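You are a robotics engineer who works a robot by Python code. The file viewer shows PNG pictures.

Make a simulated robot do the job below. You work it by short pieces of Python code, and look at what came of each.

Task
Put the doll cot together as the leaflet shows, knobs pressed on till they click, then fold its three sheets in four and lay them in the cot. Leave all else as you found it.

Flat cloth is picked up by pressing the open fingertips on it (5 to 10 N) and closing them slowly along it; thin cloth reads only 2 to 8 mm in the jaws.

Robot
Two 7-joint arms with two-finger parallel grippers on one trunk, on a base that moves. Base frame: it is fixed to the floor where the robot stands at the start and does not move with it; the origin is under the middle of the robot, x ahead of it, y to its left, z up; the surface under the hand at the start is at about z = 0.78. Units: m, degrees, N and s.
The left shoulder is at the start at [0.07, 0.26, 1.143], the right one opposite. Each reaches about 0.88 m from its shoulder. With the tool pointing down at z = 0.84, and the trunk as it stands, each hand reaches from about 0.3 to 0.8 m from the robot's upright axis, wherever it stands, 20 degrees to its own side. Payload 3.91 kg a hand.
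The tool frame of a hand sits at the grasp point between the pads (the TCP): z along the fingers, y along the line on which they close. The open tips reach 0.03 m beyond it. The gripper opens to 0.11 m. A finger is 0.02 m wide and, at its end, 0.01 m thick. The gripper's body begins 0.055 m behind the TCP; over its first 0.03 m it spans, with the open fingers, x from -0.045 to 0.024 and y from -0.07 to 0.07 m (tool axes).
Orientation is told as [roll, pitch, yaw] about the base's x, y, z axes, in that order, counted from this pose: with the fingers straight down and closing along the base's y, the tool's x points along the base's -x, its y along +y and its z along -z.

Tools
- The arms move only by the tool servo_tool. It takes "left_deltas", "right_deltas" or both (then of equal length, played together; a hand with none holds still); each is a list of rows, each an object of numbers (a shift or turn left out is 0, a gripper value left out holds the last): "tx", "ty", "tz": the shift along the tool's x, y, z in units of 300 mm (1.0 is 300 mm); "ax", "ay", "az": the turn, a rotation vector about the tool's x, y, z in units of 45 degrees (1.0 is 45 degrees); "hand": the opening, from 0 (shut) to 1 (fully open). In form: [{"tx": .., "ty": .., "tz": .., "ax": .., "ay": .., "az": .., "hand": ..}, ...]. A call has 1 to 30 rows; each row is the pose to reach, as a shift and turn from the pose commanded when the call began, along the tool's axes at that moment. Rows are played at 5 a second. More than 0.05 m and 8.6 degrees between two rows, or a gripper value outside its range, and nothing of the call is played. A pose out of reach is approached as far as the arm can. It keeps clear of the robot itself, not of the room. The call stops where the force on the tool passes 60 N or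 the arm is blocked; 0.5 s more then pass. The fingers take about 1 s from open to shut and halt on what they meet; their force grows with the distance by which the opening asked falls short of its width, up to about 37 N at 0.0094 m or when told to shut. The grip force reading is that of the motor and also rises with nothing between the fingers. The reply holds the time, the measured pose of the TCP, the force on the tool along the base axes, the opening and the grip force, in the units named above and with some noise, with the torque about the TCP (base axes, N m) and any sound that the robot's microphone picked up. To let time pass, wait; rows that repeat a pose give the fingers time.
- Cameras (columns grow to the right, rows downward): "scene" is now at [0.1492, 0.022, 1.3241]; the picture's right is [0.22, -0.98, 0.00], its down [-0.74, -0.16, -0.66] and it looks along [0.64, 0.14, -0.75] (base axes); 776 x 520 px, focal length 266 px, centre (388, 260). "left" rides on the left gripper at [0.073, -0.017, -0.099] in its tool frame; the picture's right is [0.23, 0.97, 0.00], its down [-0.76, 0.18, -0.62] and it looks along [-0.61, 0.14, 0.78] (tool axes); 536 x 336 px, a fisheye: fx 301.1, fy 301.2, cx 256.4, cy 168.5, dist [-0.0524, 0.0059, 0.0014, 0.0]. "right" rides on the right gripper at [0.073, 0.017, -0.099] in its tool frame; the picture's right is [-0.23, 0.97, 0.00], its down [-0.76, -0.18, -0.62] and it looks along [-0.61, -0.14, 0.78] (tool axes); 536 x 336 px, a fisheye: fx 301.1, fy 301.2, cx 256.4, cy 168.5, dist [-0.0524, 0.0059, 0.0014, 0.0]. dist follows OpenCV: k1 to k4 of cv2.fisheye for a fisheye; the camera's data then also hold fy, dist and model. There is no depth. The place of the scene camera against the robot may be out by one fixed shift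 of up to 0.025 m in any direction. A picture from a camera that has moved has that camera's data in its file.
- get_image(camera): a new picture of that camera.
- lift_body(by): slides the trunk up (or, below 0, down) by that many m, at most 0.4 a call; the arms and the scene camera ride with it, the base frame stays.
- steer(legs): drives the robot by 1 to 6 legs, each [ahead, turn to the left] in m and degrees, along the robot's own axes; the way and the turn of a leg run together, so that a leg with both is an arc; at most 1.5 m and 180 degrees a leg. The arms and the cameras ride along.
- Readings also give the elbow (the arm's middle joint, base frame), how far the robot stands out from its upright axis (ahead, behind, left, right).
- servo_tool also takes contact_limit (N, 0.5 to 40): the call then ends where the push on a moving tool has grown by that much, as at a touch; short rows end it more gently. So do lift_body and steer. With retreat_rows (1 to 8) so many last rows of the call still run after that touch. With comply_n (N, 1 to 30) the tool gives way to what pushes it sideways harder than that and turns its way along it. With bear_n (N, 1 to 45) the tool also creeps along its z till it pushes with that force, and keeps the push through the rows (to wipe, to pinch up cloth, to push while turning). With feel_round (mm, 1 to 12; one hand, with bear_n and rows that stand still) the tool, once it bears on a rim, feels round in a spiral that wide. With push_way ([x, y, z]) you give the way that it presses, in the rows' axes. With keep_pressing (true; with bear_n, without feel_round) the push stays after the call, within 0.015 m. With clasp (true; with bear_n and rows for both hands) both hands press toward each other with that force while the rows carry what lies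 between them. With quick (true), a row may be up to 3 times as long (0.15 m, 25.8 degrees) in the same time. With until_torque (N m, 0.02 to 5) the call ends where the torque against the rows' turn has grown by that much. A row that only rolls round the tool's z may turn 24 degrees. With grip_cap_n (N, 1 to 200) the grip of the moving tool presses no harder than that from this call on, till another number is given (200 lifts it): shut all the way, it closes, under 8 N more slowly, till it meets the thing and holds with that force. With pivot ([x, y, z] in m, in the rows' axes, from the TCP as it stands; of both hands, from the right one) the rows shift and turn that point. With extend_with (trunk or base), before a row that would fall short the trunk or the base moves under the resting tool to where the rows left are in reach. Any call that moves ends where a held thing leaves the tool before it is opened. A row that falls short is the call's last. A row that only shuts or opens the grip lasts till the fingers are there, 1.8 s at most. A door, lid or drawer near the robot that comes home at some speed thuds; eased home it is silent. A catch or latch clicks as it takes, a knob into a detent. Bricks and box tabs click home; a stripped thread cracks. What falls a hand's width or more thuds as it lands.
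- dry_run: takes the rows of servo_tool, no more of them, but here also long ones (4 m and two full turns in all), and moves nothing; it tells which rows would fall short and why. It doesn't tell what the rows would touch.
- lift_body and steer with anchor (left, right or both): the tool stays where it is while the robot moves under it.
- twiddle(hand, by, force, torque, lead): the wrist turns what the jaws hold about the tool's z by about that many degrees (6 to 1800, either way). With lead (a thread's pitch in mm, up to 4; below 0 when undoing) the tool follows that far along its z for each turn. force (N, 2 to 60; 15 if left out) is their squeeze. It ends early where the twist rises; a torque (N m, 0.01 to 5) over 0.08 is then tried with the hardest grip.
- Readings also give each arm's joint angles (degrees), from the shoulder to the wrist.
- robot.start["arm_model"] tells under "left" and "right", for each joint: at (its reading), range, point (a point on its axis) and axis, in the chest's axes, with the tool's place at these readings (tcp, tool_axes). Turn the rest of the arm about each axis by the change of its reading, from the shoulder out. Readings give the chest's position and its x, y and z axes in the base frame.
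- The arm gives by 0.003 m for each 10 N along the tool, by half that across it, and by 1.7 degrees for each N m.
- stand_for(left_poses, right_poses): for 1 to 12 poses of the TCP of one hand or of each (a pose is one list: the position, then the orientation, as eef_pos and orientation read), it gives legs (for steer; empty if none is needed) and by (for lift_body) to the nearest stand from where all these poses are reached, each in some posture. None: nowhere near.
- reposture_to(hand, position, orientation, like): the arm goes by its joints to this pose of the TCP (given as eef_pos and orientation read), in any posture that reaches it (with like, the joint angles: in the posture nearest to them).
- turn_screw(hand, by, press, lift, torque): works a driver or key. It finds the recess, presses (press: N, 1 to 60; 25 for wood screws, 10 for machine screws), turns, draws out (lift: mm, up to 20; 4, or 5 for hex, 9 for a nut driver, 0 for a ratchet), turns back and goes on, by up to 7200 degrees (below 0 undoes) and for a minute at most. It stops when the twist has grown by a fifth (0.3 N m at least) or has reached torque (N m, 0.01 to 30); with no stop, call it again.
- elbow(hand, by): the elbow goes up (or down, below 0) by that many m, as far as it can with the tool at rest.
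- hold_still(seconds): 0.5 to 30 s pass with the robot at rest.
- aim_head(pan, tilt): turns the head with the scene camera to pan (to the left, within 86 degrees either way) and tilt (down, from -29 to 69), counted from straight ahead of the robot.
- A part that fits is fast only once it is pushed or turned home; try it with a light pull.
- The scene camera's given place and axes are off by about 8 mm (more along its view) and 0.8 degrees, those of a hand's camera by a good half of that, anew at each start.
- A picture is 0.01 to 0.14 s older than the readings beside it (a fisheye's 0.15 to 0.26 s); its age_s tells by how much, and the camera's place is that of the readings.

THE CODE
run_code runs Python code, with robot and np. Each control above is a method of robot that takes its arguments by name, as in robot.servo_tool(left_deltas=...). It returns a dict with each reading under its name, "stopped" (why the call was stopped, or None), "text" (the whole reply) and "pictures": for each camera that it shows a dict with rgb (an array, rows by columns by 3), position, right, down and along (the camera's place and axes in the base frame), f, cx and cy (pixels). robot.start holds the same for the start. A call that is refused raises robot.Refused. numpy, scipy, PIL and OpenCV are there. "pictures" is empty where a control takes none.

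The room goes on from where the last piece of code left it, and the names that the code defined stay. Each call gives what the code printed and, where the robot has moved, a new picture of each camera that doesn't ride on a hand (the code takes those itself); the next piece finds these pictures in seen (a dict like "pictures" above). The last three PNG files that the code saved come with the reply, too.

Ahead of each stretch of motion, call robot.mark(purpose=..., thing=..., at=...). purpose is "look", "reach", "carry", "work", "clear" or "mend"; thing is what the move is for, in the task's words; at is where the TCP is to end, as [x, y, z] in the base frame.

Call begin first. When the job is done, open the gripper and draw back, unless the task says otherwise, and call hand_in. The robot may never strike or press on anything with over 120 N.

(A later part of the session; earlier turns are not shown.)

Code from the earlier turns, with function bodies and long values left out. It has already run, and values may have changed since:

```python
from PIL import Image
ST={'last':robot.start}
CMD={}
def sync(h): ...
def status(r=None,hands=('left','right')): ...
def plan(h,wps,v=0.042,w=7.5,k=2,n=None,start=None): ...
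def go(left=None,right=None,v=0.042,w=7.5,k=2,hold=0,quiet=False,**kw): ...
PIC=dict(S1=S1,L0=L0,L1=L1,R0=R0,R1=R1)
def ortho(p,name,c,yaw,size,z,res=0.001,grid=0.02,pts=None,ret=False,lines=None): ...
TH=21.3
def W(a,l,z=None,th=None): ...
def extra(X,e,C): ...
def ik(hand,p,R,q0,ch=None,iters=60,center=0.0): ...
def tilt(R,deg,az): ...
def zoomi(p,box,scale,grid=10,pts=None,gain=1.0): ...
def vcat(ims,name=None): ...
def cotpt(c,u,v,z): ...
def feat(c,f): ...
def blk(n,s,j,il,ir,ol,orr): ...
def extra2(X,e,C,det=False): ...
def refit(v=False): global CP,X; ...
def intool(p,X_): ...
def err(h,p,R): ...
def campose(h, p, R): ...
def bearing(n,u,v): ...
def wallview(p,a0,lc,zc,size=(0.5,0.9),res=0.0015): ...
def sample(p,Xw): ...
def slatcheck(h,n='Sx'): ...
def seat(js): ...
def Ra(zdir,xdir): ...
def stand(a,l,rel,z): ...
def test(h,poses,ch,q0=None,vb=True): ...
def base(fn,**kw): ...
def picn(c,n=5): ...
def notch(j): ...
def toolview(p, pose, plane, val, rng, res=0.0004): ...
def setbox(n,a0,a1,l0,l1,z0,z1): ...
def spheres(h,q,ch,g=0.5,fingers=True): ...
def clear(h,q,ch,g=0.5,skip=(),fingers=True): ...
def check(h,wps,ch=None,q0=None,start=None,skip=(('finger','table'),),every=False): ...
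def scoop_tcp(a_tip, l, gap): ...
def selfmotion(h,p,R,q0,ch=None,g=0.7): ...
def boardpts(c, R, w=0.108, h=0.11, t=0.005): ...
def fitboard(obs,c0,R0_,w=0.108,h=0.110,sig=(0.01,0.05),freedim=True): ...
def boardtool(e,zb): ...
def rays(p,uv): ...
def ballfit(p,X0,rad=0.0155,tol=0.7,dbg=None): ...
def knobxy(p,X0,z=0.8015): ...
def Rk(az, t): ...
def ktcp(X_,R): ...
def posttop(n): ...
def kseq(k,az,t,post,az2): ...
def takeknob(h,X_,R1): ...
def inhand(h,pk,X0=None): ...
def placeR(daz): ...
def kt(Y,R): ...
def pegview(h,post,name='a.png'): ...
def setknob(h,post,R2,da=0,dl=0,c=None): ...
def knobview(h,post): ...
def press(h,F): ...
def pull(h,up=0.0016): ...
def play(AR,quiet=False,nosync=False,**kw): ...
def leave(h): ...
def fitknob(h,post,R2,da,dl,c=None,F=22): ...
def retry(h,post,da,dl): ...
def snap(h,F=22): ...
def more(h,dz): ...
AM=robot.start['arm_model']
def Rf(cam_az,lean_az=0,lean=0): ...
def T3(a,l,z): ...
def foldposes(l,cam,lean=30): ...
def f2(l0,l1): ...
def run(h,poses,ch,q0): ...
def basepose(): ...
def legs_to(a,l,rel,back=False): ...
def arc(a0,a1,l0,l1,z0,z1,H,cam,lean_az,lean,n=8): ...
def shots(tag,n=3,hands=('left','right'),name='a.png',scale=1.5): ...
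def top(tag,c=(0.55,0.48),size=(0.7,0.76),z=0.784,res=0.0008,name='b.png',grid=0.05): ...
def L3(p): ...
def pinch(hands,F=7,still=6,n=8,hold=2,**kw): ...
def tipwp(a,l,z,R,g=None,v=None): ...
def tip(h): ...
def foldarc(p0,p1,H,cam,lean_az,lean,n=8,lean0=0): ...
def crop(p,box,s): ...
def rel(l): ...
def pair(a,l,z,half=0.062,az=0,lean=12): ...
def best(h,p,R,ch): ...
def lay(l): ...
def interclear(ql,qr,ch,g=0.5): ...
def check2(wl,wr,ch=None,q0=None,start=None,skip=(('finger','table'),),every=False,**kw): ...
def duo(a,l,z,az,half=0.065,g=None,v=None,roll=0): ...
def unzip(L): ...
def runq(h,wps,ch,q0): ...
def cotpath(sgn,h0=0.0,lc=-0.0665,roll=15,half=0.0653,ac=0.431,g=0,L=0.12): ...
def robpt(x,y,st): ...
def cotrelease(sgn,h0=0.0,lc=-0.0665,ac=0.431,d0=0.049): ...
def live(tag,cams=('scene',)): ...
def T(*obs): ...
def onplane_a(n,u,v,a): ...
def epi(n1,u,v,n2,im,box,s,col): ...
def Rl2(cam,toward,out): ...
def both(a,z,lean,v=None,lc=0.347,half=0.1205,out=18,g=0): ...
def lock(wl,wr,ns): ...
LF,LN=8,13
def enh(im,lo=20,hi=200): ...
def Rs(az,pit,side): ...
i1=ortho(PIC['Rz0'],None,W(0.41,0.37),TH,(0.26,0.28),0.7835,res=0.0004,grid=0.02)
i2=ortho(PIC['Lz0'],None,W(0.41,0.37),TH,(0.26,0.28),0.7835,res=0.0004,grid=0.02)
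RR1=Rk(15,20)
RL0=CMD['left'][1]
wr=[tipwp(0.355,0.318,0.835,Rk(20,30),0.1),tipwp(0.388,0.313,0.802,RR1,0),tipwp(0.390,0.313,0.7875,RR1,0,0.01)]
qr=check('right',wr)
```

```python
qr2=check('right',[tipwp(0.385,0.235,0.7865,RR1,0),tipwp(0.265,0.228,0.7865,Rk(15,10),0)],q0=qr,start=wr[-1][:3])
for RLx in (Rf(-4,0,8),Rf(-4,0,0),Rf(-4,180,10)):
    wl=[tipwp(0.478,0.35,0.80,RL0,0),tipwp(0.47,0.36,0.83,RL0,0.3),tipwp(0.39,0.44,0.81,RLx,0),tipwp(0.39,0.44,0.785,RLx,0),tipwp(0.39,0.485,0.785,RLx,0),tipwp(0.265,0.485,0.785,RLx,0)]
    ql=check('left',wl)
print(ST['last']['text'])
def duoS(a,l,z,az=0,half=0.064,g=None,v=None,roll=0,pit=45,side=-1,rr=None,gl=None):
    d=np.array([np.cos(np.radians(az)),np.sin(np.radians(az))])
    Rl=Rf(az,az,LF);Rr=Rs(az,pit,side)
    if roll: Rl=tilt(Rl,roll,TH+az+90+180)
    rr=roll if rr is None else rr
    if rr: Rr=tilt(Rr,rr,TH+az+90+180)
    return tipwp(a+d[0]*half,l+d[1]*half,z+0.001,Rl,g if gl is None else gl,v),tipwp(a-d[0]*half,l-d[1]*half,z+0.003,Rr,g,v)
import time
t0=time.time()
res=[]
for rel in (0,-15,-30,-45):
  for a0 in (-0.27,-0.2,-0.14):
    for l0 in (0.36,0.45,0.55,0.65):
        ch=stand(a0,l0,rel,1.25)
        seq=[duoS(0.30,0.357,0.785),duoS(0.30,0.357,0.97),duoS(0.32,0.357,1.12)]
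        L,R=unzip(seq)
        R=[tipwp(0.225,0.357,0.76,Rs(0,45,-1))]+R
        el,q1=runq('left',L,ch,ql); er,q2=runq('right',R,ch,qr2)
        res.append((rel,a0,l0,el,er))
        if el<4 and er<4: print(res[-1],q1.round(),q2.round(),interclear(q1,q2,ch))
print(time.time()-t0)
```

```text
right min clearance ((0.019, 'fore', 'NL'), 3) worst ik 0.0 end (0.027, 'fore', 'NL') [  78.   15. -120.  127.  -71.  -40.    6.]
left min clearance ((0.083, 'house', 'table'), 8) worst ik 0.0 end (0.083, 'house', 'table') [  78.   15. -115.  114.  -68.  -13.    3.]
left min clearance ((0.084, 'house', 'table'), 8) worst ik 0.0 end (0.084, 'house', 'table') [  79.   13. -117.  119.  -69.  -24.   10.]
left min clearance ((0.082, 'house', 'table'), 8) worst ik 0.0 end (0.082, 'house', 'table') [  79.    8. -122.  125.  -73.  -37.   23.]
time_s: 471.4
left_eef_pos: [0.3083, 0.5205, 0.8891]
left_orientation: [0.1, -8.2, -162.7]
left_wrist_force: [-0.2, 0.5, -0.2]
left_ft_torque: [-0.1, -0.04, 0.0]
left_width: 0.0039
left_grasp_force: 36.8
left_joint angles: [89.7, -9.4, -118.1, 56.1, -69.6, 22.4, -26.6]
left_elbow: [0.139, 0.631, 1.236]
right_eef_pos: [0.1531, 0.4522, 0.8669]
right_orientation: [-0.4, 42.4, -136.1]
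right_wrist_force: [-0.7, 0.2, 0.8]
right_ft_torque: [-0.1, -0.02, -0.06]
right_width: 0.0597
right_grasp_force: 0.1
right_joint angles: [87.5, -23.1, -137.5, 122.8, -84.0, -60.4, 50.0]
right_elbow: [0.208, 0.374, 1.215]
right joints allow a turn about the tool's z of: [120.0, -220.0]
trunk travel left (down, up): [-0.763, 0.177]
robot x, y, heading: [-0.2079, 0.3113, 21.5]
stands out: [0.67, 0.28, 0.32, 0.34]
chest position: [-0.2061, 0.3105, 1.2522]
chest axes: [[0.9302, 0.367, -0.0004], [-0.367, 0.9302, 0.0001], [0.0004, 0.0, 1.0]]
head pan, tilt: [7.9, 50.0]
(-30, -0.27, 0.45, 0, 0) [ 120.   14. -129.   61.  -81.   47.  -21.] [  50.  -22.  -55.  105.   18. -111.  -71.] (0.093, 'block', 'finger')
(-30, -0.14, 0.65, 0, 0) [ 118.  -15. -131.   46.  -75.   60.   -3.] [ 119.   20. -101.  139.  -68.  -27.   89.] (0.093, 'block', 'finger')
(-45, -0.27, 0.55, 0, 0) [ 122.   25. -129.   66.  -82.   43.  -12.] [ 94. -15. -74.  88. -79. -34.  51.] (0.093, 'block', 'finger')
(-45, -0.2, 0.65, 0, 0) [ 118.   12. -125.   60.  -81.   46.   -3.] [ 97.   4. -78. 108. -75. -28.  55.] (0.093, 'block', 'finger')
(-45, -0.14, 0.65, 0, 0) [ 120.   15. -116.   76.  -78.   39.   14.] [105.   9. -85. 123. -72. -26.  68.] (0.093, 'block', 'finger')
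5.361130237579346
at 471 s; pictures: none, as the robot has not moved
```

```python
for RR1 in (Rk(0,20),Rk(-10,20),Rk(0,10),Rk(10,10),Rf(15,180,15),Rf(25,170,15)):
    wr=[tipwp(0.355,0.318,0.835,Rk(15,30),0.1),tipwp(0.388,0.313,0.802,RR1,0),tipwp(0.390,0.313,0.7865,RR1,0,0.01),tipwp(0.385,0.243,0.7865,RR1,0),tipwp(0.265,0.240,0.7865,RR1,0)]
    q_=check('right',wr)
for a0 in (-0.30,-0.27,-0.24,-0.21,-0.18):
  for pit in (45,55,65):
    ch=stand(a0,0.285-a0,-45,1.25)
    seq=[duoS(0.30,0.365,0.785,pit=pit),duoS(0.30,0.365,0.97,pit=pit),duoS(0.32,0.365,1.12,pit=pit)]
    L,R=unzip(seq)
    R=[tipwp(0.225,0.365,0.76,Rs(0,pit,-1))]+R
    el,q1=runq('left',L,ch,ql); er,q2=runq('right',R,ch,[94,-15,-74,88,-79,-34,51])
    print(a0,pit,el,er,q1.round(),q2.round())
print(AM['left']['range'],AM['right']['range'])
```

```text
right min clearance ((0.039, 'fore', 'NL'), 9) worst ik 0.002 end (0.055, 'cam', 'NL') [  80.   -2. -132.  129.  -80.  -49.   49.]
right min clearance ((0.05, 'house', 'NL'), 10) worst ik 0.002 end (0.05, 'cam', 'NL') [  81.   -5. -133.  128.  -81.  -44.   61.]
right min clearance ((0.041, 'fore', 'NL'), 11) worst ik 0.002 end (0.044, 'fore', 'NL') [  79.    9. -123.  126.  -72.  -37.   27.]
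right min clearance ((0.035, 'fore', 'NL'), 12) worst ik 0.002 end (0.036, 'fore', 'NL') [  79.   11. -122.  126.  -71.  -38.   15.]
right min clearance ((0.042, 'fore', 'NL'), 9) worst ik 0.002 end (0.051, 'fore', 'NL') [  80.    4. -127.  128.  -75.  -43.   22.]
right min clearance ((0.05, 'house', 'NL'), 11) worst ik 0.002 end (0.058, 'house', 'NL') [  81.    1. -128.  127.  -76.  -40.   14.]
-0.3 45 0 0 [ 118.   14. -144.   46.  -81.   58.  -23.] [ 87. -16. -64.  78. -80. -40.  35.]
-0.3 55 0 0 [ 118.   14. -144.   46.  -81.   58.  -23.] [ 72. -16. -53.  87. -78. -59.  22.]
-0.3 65 0 0 [ 118.   14. -144.   46.  -81.   58.  -23.] [ 60. -12. -53.  97. -53. -66.  -5.]
-0.27 45 0 0 [ 122.   26. -129.   67.  -82.   43.  -11.] [ 94. -15. -74.  88. -79. -34.  51.]
-0.27 55 0 28 [ 122.   26. -129.   67.  -82.   43.  -11.] [ 59. -22. -43.  92. -83. -72.  14.]
-0.27 65 0 0 [ 122.   26. -129.   67.  -82.   43.  -11.] [ 44. -20. -43. 104. -50. -80. -26.]
-0.24 45 0 25 [ 124.   33. -124.   83.  -81.   38.   -2.] [  62.  -22.  -75.  102.   75. -114. -110.]
-0.24 55 0 6 [ 124.   33. -124.   83.  -81.   38.   -2.] [  56.  -22.  -75.  105.   71. -102. -109.]
-0.24 65 0 0 [ 124.   33. -124.   83.  -81.   38.   -2.] [ 38. -19. -54. 112. -13. -86. -55.]
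-0.21 45 0 22 [ 127.   39. -120.   96.  -81.   35.    6.] [  60.  -22.  -77.  108.   62. -114.  -95.]
-0.21 55 0 0 [ 127.   39. -120.   96.  -81.   35.    6.] [  46.  -22.  -68.  113.   28. -102.  -79.]
-0.21 65 0 31 [ 127.   39. -120.   96.  -81.   35.    6.] [ 39. -19. -59. 117. -19. -91. -44.]
-0.18 45 0 29 [ 129.   45. -118.  107.  -81.   33.   13.] [  56.  -22.  -77.  115.   45. -114.  -80.]
-0.18 55 0 0 [ 129.   45. -118.  107.  -81.   33.   13.] [  48.  -22.  -73.  118.   22. -107.  -66.]
-0.18 65 0 35 [ 129.   45. -118.  107.  -81.   33.   13.] [ 58. -15. -85. 121.  27. -97. -52.]
[[-66.0, 170.0], [-23.0, 147.0], [-147.0, 147.0], [2.0, 144.0], [-84.0, 84.0], [-115.0, 115.0], [-172.0, 172.0]] [[-66.0, 170.0], [-23.0, 147.0], [-147.0, 147.0], [2.0, 144.0], [-84.0, 84.0], [-115.0, 115.0], [-172.0, 172.0]]
at 471 s; pictures: none, as the robot has not moved
```

```python
RR1=Rf(25,170,15)
robot.mark(purpose='mend',thing='white sheet',at=L3(tipwp(0.390,0.313,0.7855,RR1)[0]))
go(right=[tipwp(0.355,0.320,0.838,Rk(18,28),0.1),tipwp(0.386,0.313,0.810,RR1,0),tipwp(0.390,0.313,0.794,RR1,0,0.012)],quiet=True)
r=go(right=[tipwp(0.390,0.313,0.781,RR1,0,0.003)],k=0,contact_limit=3)
print(tip('right'))
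shots('z1',2)
```

```text
t 474.8 stopped: stopped in row 4 (right hand): the force on the tool changed by as much as was asked; the commanded pose now lies on the row's line, as far along as the tool got base [-0.2079, 0.3113, 21.5] chest z 1.253
  right [0.2432, 0.4318, 0.8146] [8.1, 10.8, -134.2] F [-0.7, 0.1, 1.7] T [-0.04, -0.09, -0.02] w 0.0 gf 26.5 q [86.4, -1.6, -125.6, 98.1, -60.4, -20.8, -13.9] el [0.29, 0.265, 1.211]
  >> right joints allow a turn about the tool's z of: [190.0, -160.0] | stopped in row 4 (right hand): the force on the tool changed by as much as was asked; the commanded pose now lies on the row's line, as far along as the tool got
[0.3903 0.3124 0.7854]
at 475 s; pictures: scene, a.png
```

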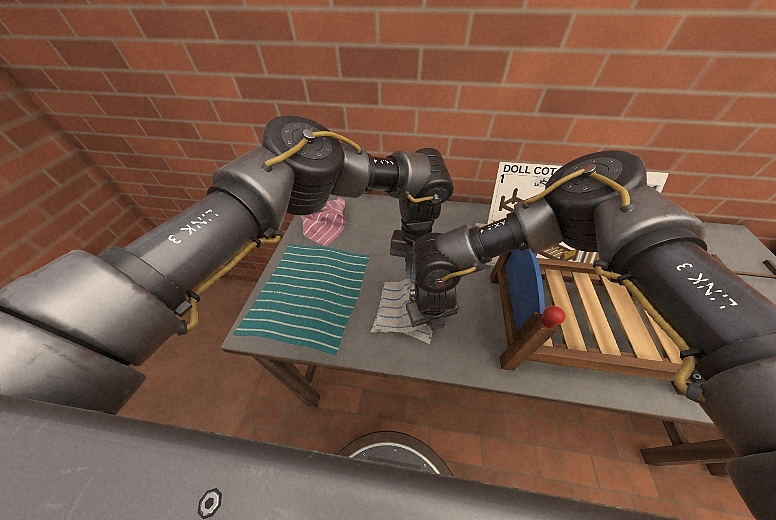

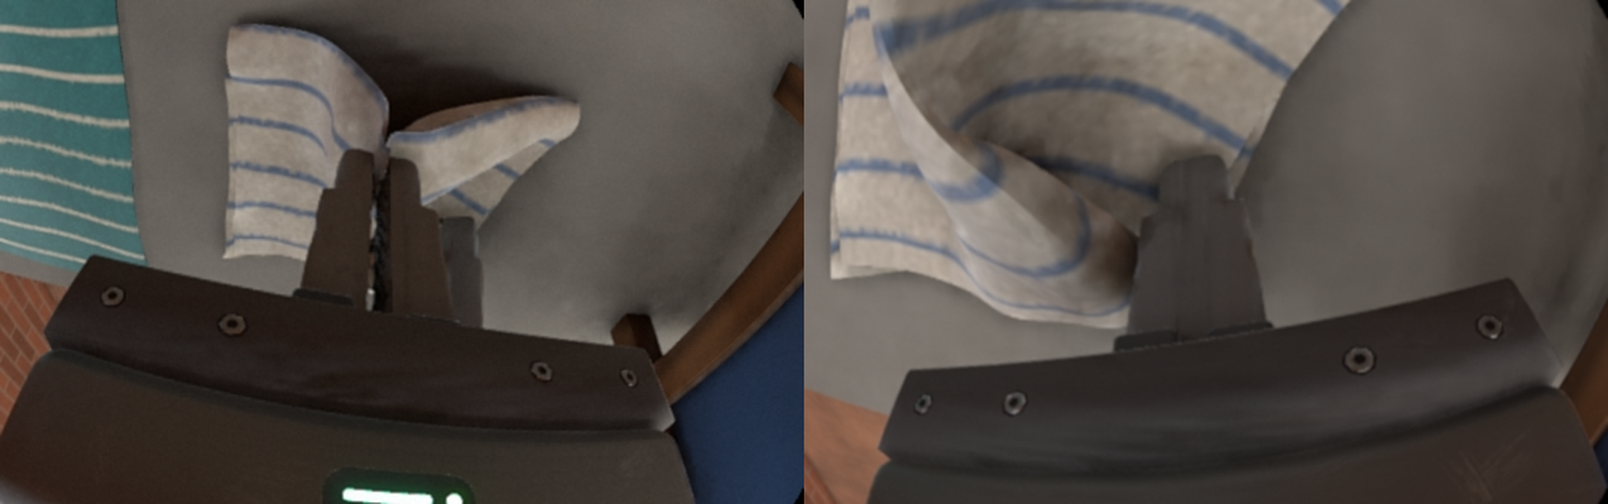

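```python
RR2=Rf(0,170,15)
wr=[tipwp(0.385,0.28,0.7845,RR1,0,0.012),tipwp(0.372,0.243,0.7845,RR2,0,0.012)]
wl=[tipwp(0.474,0.373,0.845,RL0,0,0.012),tipwp(0.478,0.372,0.80,RL0,0,0.012)]
check2(wl,wr,every=True)
```

```text
0 ((0.0, 'house', 'cam'), {'left': 0.0, 'right': 0.0}, {'left': (0.16, 'house', 'table'), 'right': (0.076, 'house', 'table')}) [  90.   -9. -118.   56.  -70.   22.  -26.] [  85.   -1. -124.   98.  -62.  -22.  -15.]
1 ((0.002, 'house', 'cam'), {'left': 0.0, 'right': 0.0}, {'left': (0.153, 'house', 'table'), 'right': (0.076, 'house', 'table')}) [  89.  -10. -118.   55.  -69.   22.  -27.] [  85.    1. -123.  100.  -63.  -24.  -15.]
2 ((0.007, 'house', 'cam'), {'left': 0.0, 'right': 0.0}, {'left': (0.144, 'house', 'table'), 'right': (0.075, 'house', 'table')}) [  88.  -10. -119.   53.  -69.   22.  -28.] [  84.    3. -122.  101.  -64.  -26.  -16.]
3 ((0.015, 'house', 'cam'), {'left': 0.0, 'right': 0.0}, {'left': (0.135, 'house', 'table'), 'right': (0.075, 'house', 'table')}) [  87.  -11. -120.   52.  -69.   22.  -29.] [  83.    5. -121.  103.  -65.  -27.  -15.]
4 ((0.028, 'house', 'cam'), {'left': 0.0, 'right': 0.0}, {'left': (0.126, 'house', 'table'), 'right': (0.07, 'fore', 'NL')}) [  86.  -12. -120.   50.  -68.   22.  -30.] [  83.    7. -120.  104.  -66.  -29.  -12.]
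5 ((0.043, 'house', 'cam'), {'left': 0.0, 'right': 0.0}, {'left': (0.117, 'house', 'table'), 'right': (0.062, 'fore', 'NL')}) [  84.  -12. -121.   48.  -68.   22.  -31.] [  82.    9. -119.  106.  -67.  -30.   -6.]
6 ((0.062, 'house', 'cam'), {'left': 0.0, 'right': 0.0}, {'left': (0.108, 'house', 'table'), 'right': (0.054, 'fore', 'NL')}) [  83.  -13. -121.   45.  -68.   22.  -32.] [  81.   10. -119.  107.  -68.  -32.    1.]
7 ((0.069, 'j5', 'j5'), {'left': 0.0, 'right': 0.0}, {'left': (0.101, 'house', 'table'), 'right': (0.049, 'fore', 'NL')}) [  82.  -14. -122.   43.  -67.   22.  -33.] [  81.   12. -118.  108.  -69.  -32.    5.]
8 ((0.071, 'j5', 'j5'), {'left': 0.0, 'right': 0.0}, {'left': (0.099, 'house', 'table'), 'right': (0.047, 'fore', 'NL')}) [  82.  -14. -122.   43.  -68.   22.  -33.] [  80.   12. -118.  109.  -69.  -33.    7.]
9 rows; inter (0.0, 'house', 'cam') ik {'left': 0.0, 'right': 0.0} clear {'left': (0.099, 'house', 'table'), 'right': (0.047, 'fore', 'NL')}
  end [  82.  -14. -122.   43.  -68.   22.  -33.] [  80.   12. -118.  109.  -69.  -33.    7.]
at 475 s; pictures: none, as the robot has not moved
```

```python
wr=[tipwp(0.384,0.285,0.7845,Rf(12,170,15),0),tipwp(0.372,0.243,0.7845,RR2,0)]
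wl=[tipwp(0.474,0.374,0.855,RL0,0),tipwp(0.478,0.372,0.80,RL0,0)]
robot.mark(purpose='mend',thing='white sheet',at=L3(wr[-1][0]))
r=play(lock(wl,wr,[3,5]))
print(tip('left'),tip('right'))
shots('z2',2)
top('z2',c=(0.42,0.40),size=(0.44,0.6),res=0.0006)
```

```text
t 476.9 stopped: None base [-0.2079, 0.3113, 21.5] chest z 1.2531
  left [0.3142, 0.5217, 0.8259] [0.1, -8.3, -162.7] F [-0.4, -0.3, 1.0] T [-0.04, -0.02, -0.01] w 0.0039 gf 36.3 q [82.1, -14.2, -125.0, 42.9, -65.2, 25.0, -31.6] el [0.136, 0.599, 1.186]
  right [0.2501, 0.3606, 0.8141] [2.8, 14.6, -158.1] F [0.0, 1.5, 2.4] T [-0.08, -0.06, -0.05] w 0.0 gf 27.2 q [84.8, 9.2, -124.9, 109.3, -62.4, -30.2, 8.9] el [0.315, 0.198, 1.201]
  >> left joints allow a turn about the tool's z of: [160.0, -240.0] | right joints allow a turn about the tool's z of: [170.0, -190.0]
[0.4779 0.3722 0.7962] [0.3716 0.2437 0.7851]
at 477 s; pictures: scene, a.png, b.png
```

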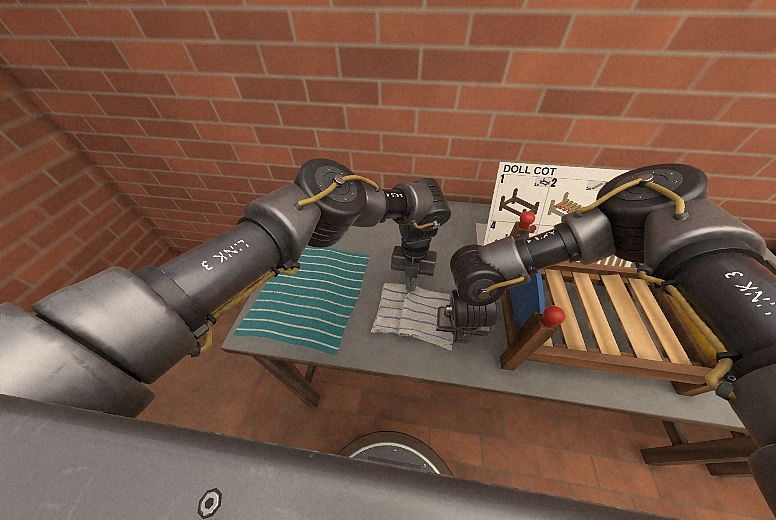

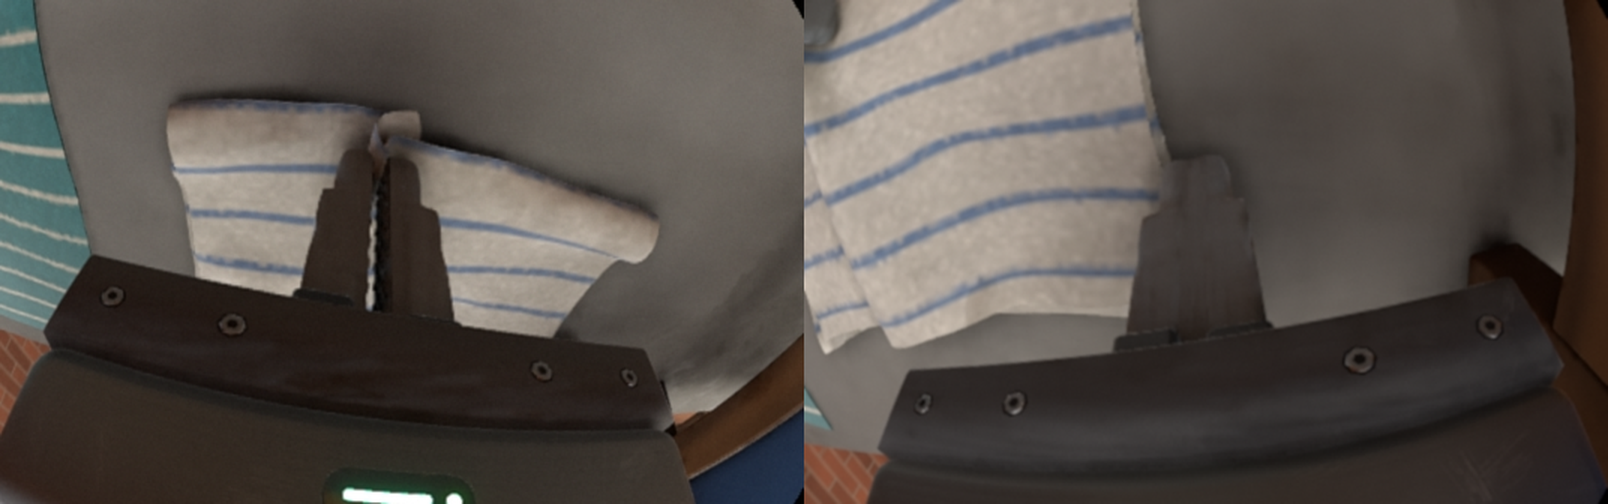

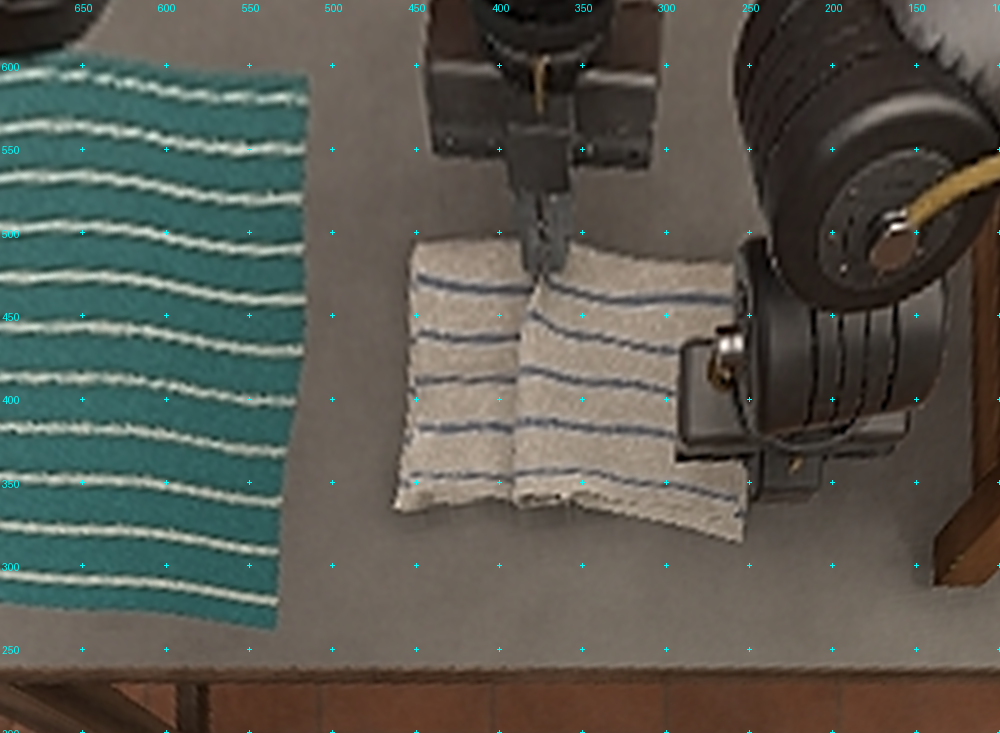

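```python
PIC['Sz2']=picn('scene',10)
i1=enh(crop('Sz2',(360,270,470,360),8),40,220)
i2=enh(crop('Rz2',(0,60,160,260),4),40,230)
im=Image.new('RGB',(i1.width+i2.width,max(i1.height,i2.height)));im.paste(i1,(0,0));im.paste(i2,(i1.width,0));im.save('a.png')
```

```text
at 477 s; pictures: a.png
```

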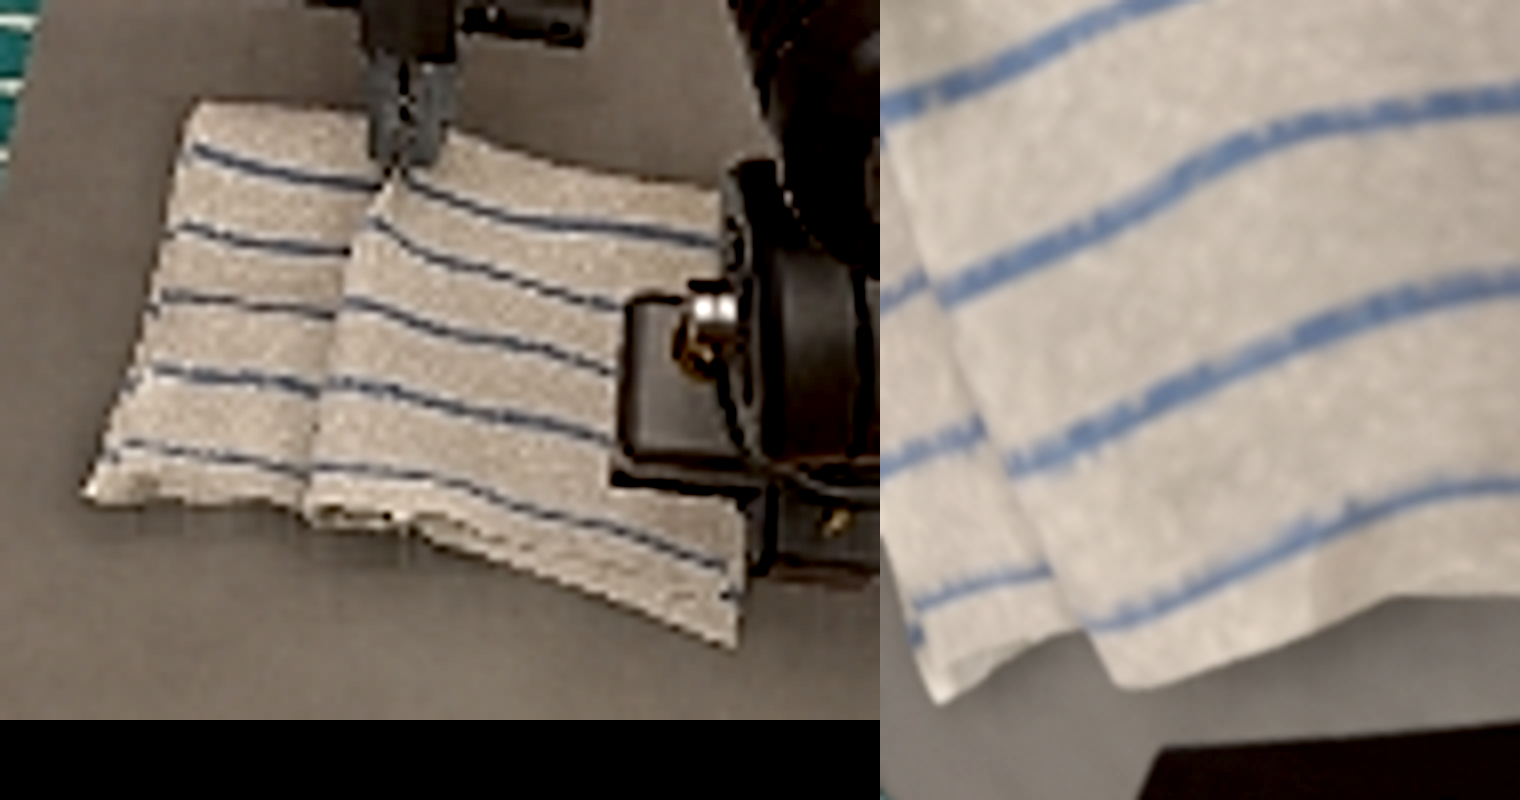

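```python
g2=0.016/0.11
RLd=Rf(0,0,0); RRd=Rf(0,170,6)
wl=[tipwp(0.478,0.372,0.797,RL0,0.3,0.004),tipwp(0.474,0.376,0.826,RL0,0.3,0.015),tipwp(0.40,0.432,0.822,RLd,g2),tipwp(0.386,0.434,0.792,RLd,g2,0.015)]
wr=[tipwp(0.372,0.244,0.80,RR2,0,0.008),tipwp(0.372,0.276,0.802,RRd,g2,0.012),tipwp(0.372,0.280,0.792,RRd,g2,0.006)]
q_,e_=check2(wl,wr)
wl2=[tipwp(0.386,0.434,0.783,RLd),tipwp(0.362,0.480,0.783,RLd),tipwp(0.263,0.481,0.783,RLd)]
wr2=[tipwp(0.372,0.280,0.784,RRd),tipwp(0.355,0.254,0.784,RRd),tipwp(0.262,0.253,0.784,RRd)]
check2(wl2,wr2,q0=q_,start=e_)
```

```text
10 rows; inter (0.034, 'house', 'house') ik {'left': 0.0, 'right': 0.0} clear {'left': (0.091, 'house', 'table'), 'right': (0.049, 'house', 'cot')}
  end [  81.    7. -113.   92.  -67.   -9.   -6.] [  82.    9. -115.  101.  -67.  -19.    2.]
6 rows; inter (0.045, 'house', 'house') ik {'left': 0.0, 'right': 0.0} clear {'left': (0.082, 'house', 'table'), 'right': (0.046, 'fore', 'NL')}
  end [  78.   13. -117.  119.  -69.  -24.   14.] [  79.    8. -120.  122.  -72.  -31.   24.]
at 477 s; pictures: none, as the robot has not moved
```

```python
robot.mark(purpose='mend',thing='white sheet',at=L3(wl[-1][0]))
go(left=wl,right=wr,quiet=True)
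print(tip('left'),tip('right'))
shots('z3',2)
top('z3',c=(0.42,0.40),size=(0.44,0.6),res=0.0006)
```

```text
[0.3857 0.4341 0.7876] [0.3717 0.2804 0.7917]
at 480 s; pictures: scene, a.png, b.png
```

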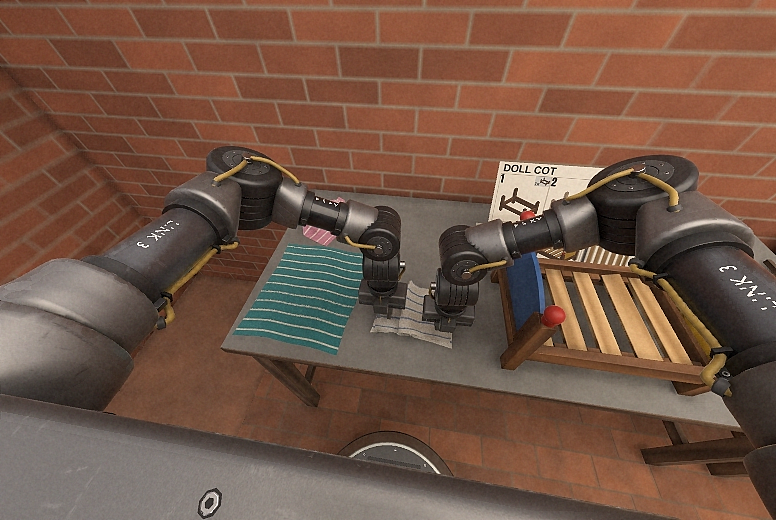

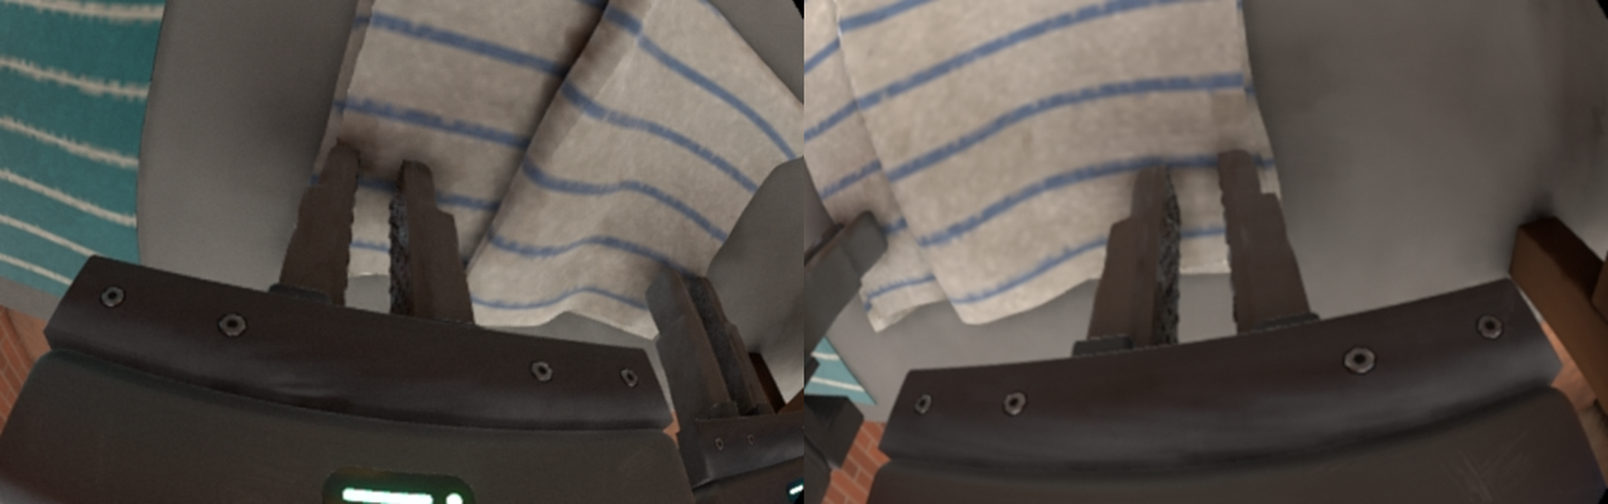

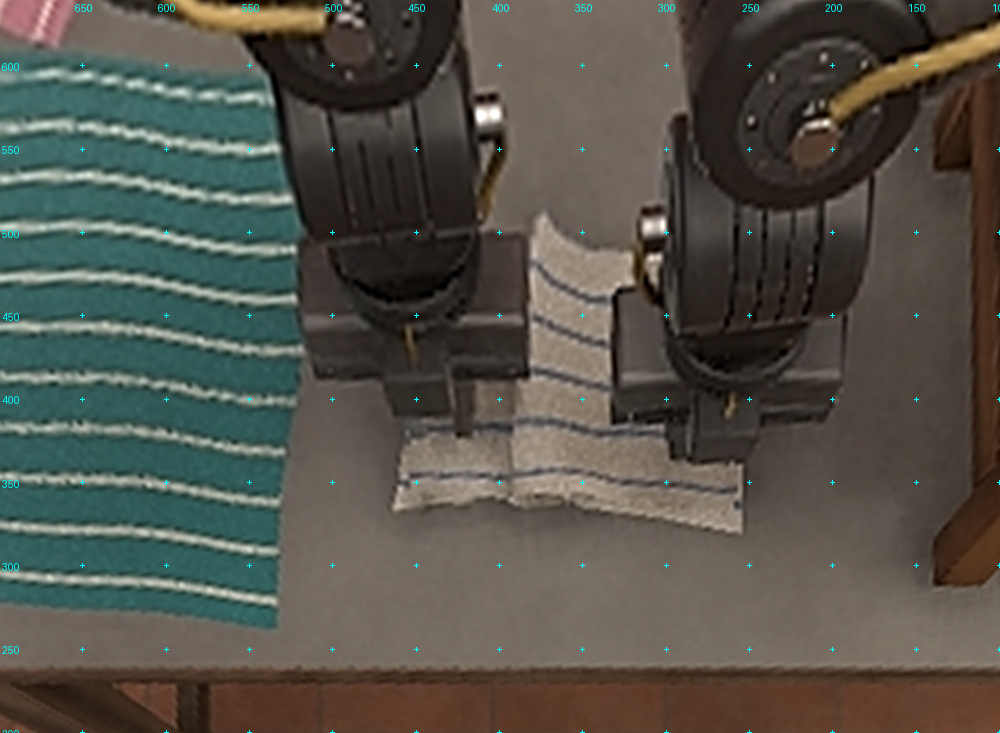

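```python
for h in('left','right'): sync(h)
tl,tr=tip('left'),tip('right')
wl=[tipwp(*tl,RLd),tipwp(0.368,0.481,tl[2],RLd)]
wr=[tipwp(*tr,RRd),tipwp(0.360,0.254,tr[2],RRd)]
robot.mark(purpose='work',thing='white sheet',at=L3(wl[-1][0]))
r=play(lock(wl,wr,[4,5]),bear_n=5)
print(tip('left'),tip('right'))
shots('z4',2)
top('z4',c=(0.42,0.40),size=(0.44,0.6),res=0.0006)
```

```text
t 482.1 stopped: None base [-0.2079, 0.3113, 21.5] chest z 1.2515
  left [0.1686, 0.5811, 0.8126] [0.3, 0.4, -158.7] F [0.9, -1.0, 5.0] T [0.03, -0.02, 0.01] w 0.0164 gf 0.1 q [81.6, 13.9, -115.5, 100.0, -63.8, -13.0, -5.3] el [0.082, 0.773, 1.184]
  right [0.241, 0.3677, 0.8131] [0.8, 5.9, -158.6] F [0.3, 1.9, 5.6] T [-0.04, 0.02, -0.01] w 0.0148 gf 0.0 q [84.9, 10.6, -122.5, 105.8, -59.8, -19.2, 3.3] el [0.318, 0.19, 1.202]
  >> left joints allow a turn about the tool's z of: [170.0, -180.0] | right joints allow a turn about the tool's z of: [170.0, -180.0]
[0.3684 0.48   0.7826] [0.3612 0.2546 0.7833]
at 482 s; pictures: scene, a.png, b.png
```

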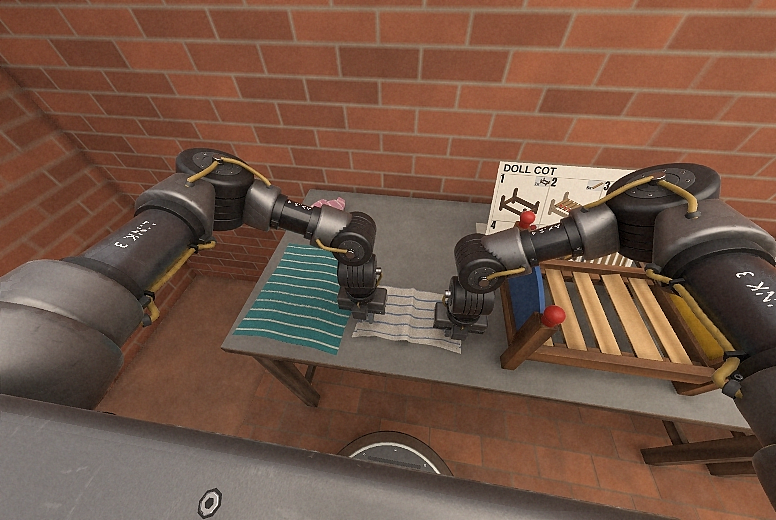

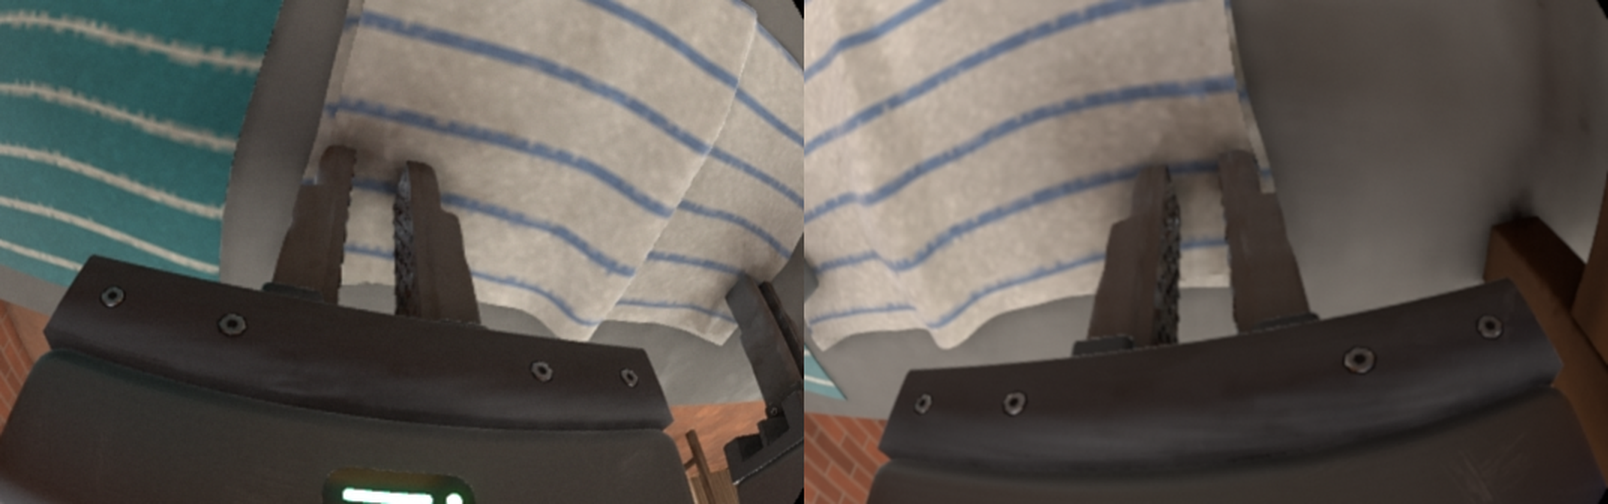

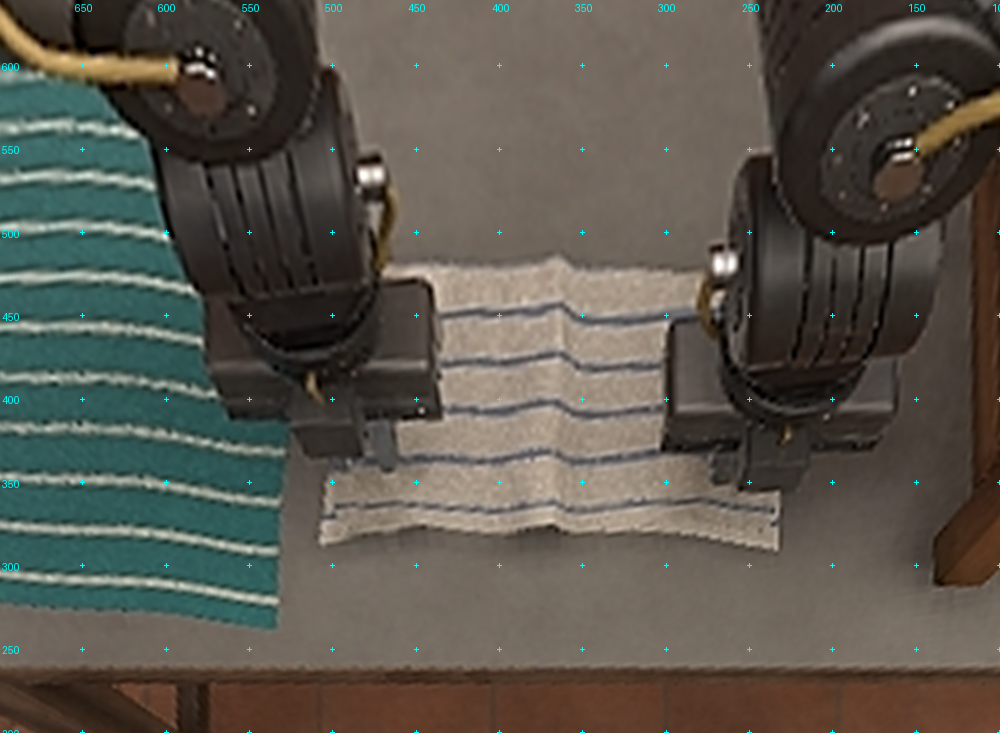

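```python
tl,tr=tip('left'),tip('right')
wl=[tipwp(tl[0]-0.108,tl[1]-0.001,tl[2],RLd,None,0.02)]
wr=[tipwp(tr[0]-0.106,tr[1]-0.002,tr[2],RRd,None,0.02)]
robot.mark(purpose='work',thing='white sheet',at=L3(wl[-1][0]))
r=go(left=wl,right=wr,bear_n=4)
print(tip('left'),tip('right'))
shots('z5',2)
top('z5',c=(0.34,0.40),size=(0.44,0.6),res=0.0006)
```

```text
t 484.2 stopped: None base [-0.2079, 0.3113, 21.5] chest z 1.2515
  left [0.0684, 0.5417, 0.8126] [-0.3, 0.0, -158.7] F [0.6, 0.1, 3.2] T [0.04, -0.08, 0.0] w 0.0164 gf 0.0 q [78.1, 12.1, -116.9, 119.3, -69.7, -24.2, 15.5] el [0.083, 0.76, 1.16]
  right [0.1438, 0.3272, 0.813] [1.2, 6.2, -158.6] F [1.7, 1.5, 8.1] T [-0.04, -0.04, -0.01] w 0.0148 gf 0.0 q [81.3, 5.7, -124.7, 123.5, -68.1, -31.4, 26.5] el [0.305, 0.219, 1.177]
  >> left joints allow a turn about the tool's z of: [190.0, -160.0] | right joints allow a turn about the tool's z of: [140.0, -200.0]
[0.2605 0.48   0.7826] [0.2561 0.252  0.7832]
at 484 s; pictures: scene, a.png, b.png
```

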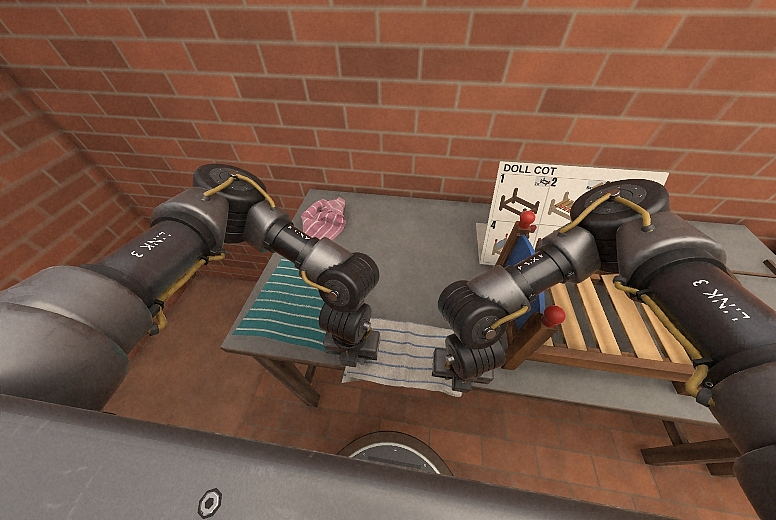

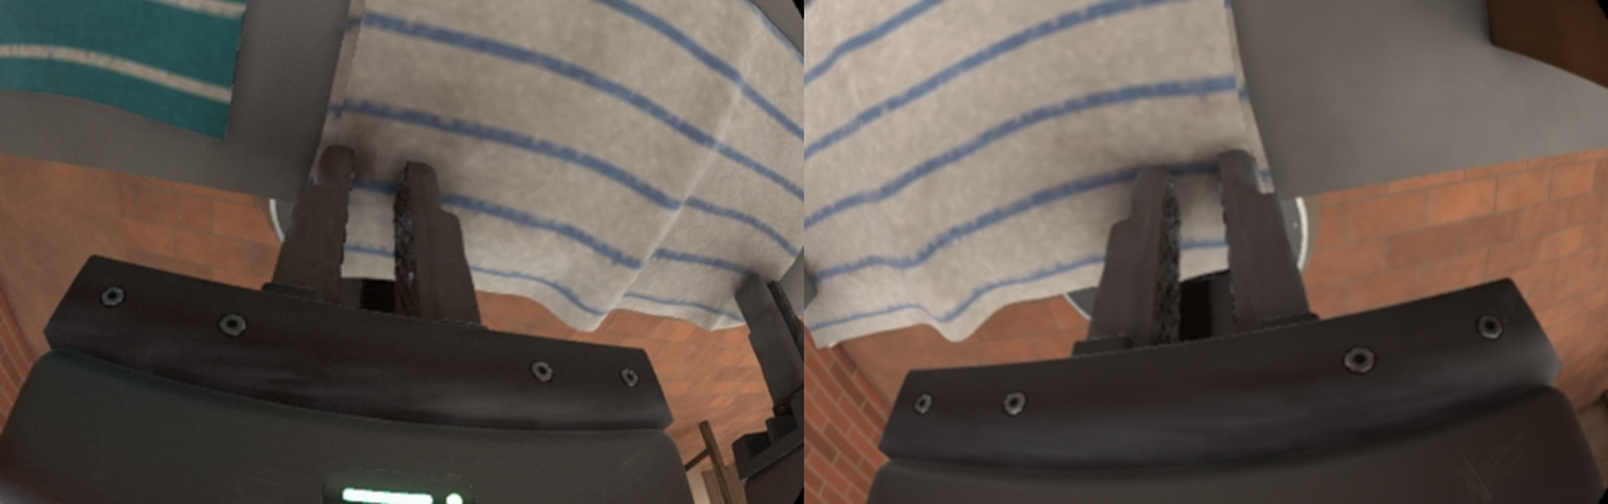

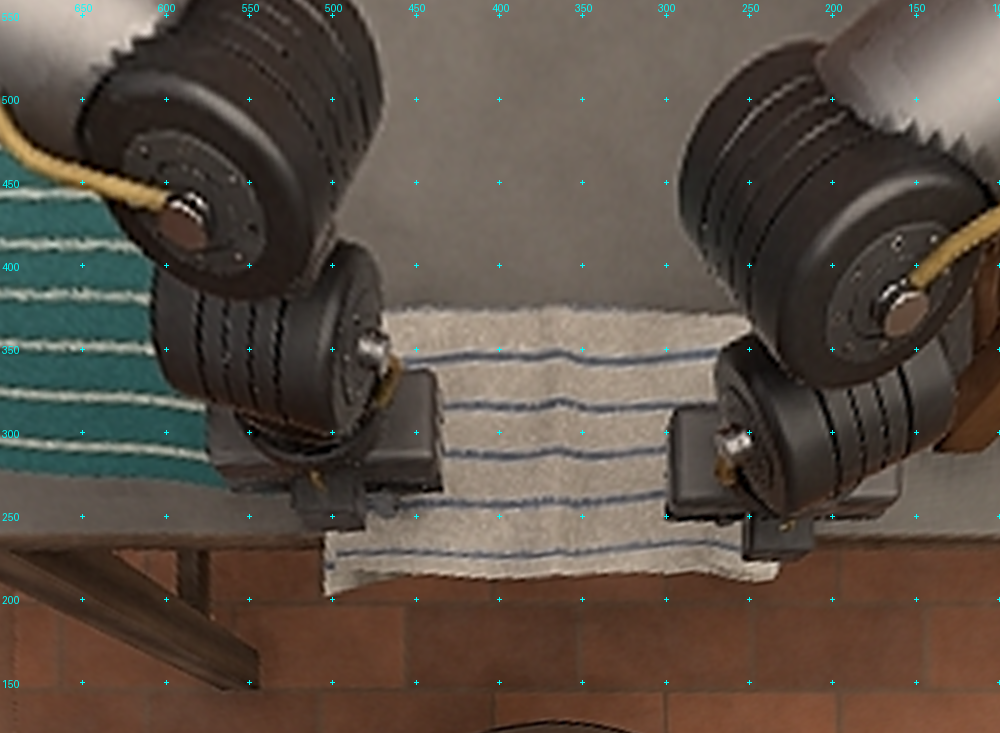

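```python
LIM=np.array(AM['left']['range'],float)
def runm(h,wps,ch,q0):
    """worst ik error (mm), min joint margin (deg), end q"""
    q=np.array(q0,float);worst=0;prev=None;mm=999;cl=(9,)
    for w_ in wps:
        p,R=w_[0],w_[1]
        seq=[(p,R,1)] if prev is None else plan(h,[(p,R)],start=prev,v=0.07,w=14,k=0)
        for pp,RR_,g in seq:
            q,e,a,el=ik(h,pp,RR_,q,ch,iters=60 if prev is None else 18,center=0.06);worst=max(worst,e+a*.004)
            mm=min(mm,np.minimum(q-LIM[:,0],LIM[:,1]-q).min())
        prev=(p,R,1)
    return int(round(worst*1000)),int(mm),q
qL=ST['last']['left_joint angles'];qR=ST['last']['right_joint angles']
t0=time.time()
for cz in (1.05,1.12,1.19,1.25):
  for a0 in (-0.30,-0.25,-0.20):
    ch=stand(a0,0.285-a0,-45,cz)
    L,_=unzip([duoS(0.295,0.367,0.785),duoS(0.295,0.367,0.97),duoS(0.32,0.30,1.10)])
    ol=runm('left',L,ch,qL)
    s=f'{cz} {a0} L{ol[:2]} '
    for side in(-1,1):
      for pit in (50,65):
        _,R=unzip([duoS(0.295,0.367,0.785,pit=pit,side=side),duoS(0.295,0.367,0.97,pit=pit,side=side),duoS(0.32,0.30,1.10,pit=pit,side=side)])
        R=[tipwp(0.2,0.3,0.9,Rs(0,30,side)),tipwp(0.225,0.367,0.76,Rs(0,pit,side))]+R
        o=runm('right',R,ch,qR); s+=f' s{side}p{pit}{o[:2]}'
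    print(s)
print(time.time()-t0)
```

```text
1.05 -0.3 L(113, 1)  s-1p50(0, 13) s-1p65(0, 16) s1p50(0, 11) s1p65(0, 12)
1.05 -0.25 L(52, 1)  s-1p50(0, 7) s-1p65(0, 7) s1p50(0, 6) s1p65(0, 5)
1.05 -0.2 L(12, 1)  s-1p50(2, 1) s-1p65(5, 1) s1p50(2, 1) s1p65(119, 1)
1.12 -0.3 L(78, 1)  s-1p50(0, 13) s-1p65(0, 15) s1p50(0, 10) s1p65(0, 10)
1.12 -0.25 L(15, 1)  s-1p50(0, 9) s-1p65(0, 1) s1p50(0, 7) s1p65(0, 2)
1.12 -0.2 L(0, 2)  s-1p50(2, 1) s-1p65(0, 1) s1p50(2, 1) s1p65(91, 1)
1.19 -0.3 L(48, 1)  s-1p50(0, 14) s-1p65(0, 15) s1p50(0, 9) s1p65(0, 6)
1.19 -0.25 L(0, 2)  s-1p50(0, 5) s-1p65(21, 1) s1p50(0, 8) s1p65(0, 1)
1.19 -0.2 L(0, 3)  s-1p50(2, 1) s-1p65(10, 1) s1p50(2, 1) s1p65(56, 1)
1.25 -0.3 L(28, 1)  s-1p50(0, 13) s-1p65(0, 14) s1p50(0, 8) s1p65(0, 3)
1.25 -0.25 L(0, 2)  s-1p50(0, 3) s-1p65(0, 4) s1p50(0, 6) s1p65(2, 1)
1.25 -0.2 L(0, 3)  s-1p50(0, 1) s-1p65(31, 1) s1p50(0, 2) s1p65(31, 1)
3.2689027786254883
at 484 s; pictures: none, as the robot has not moved
```

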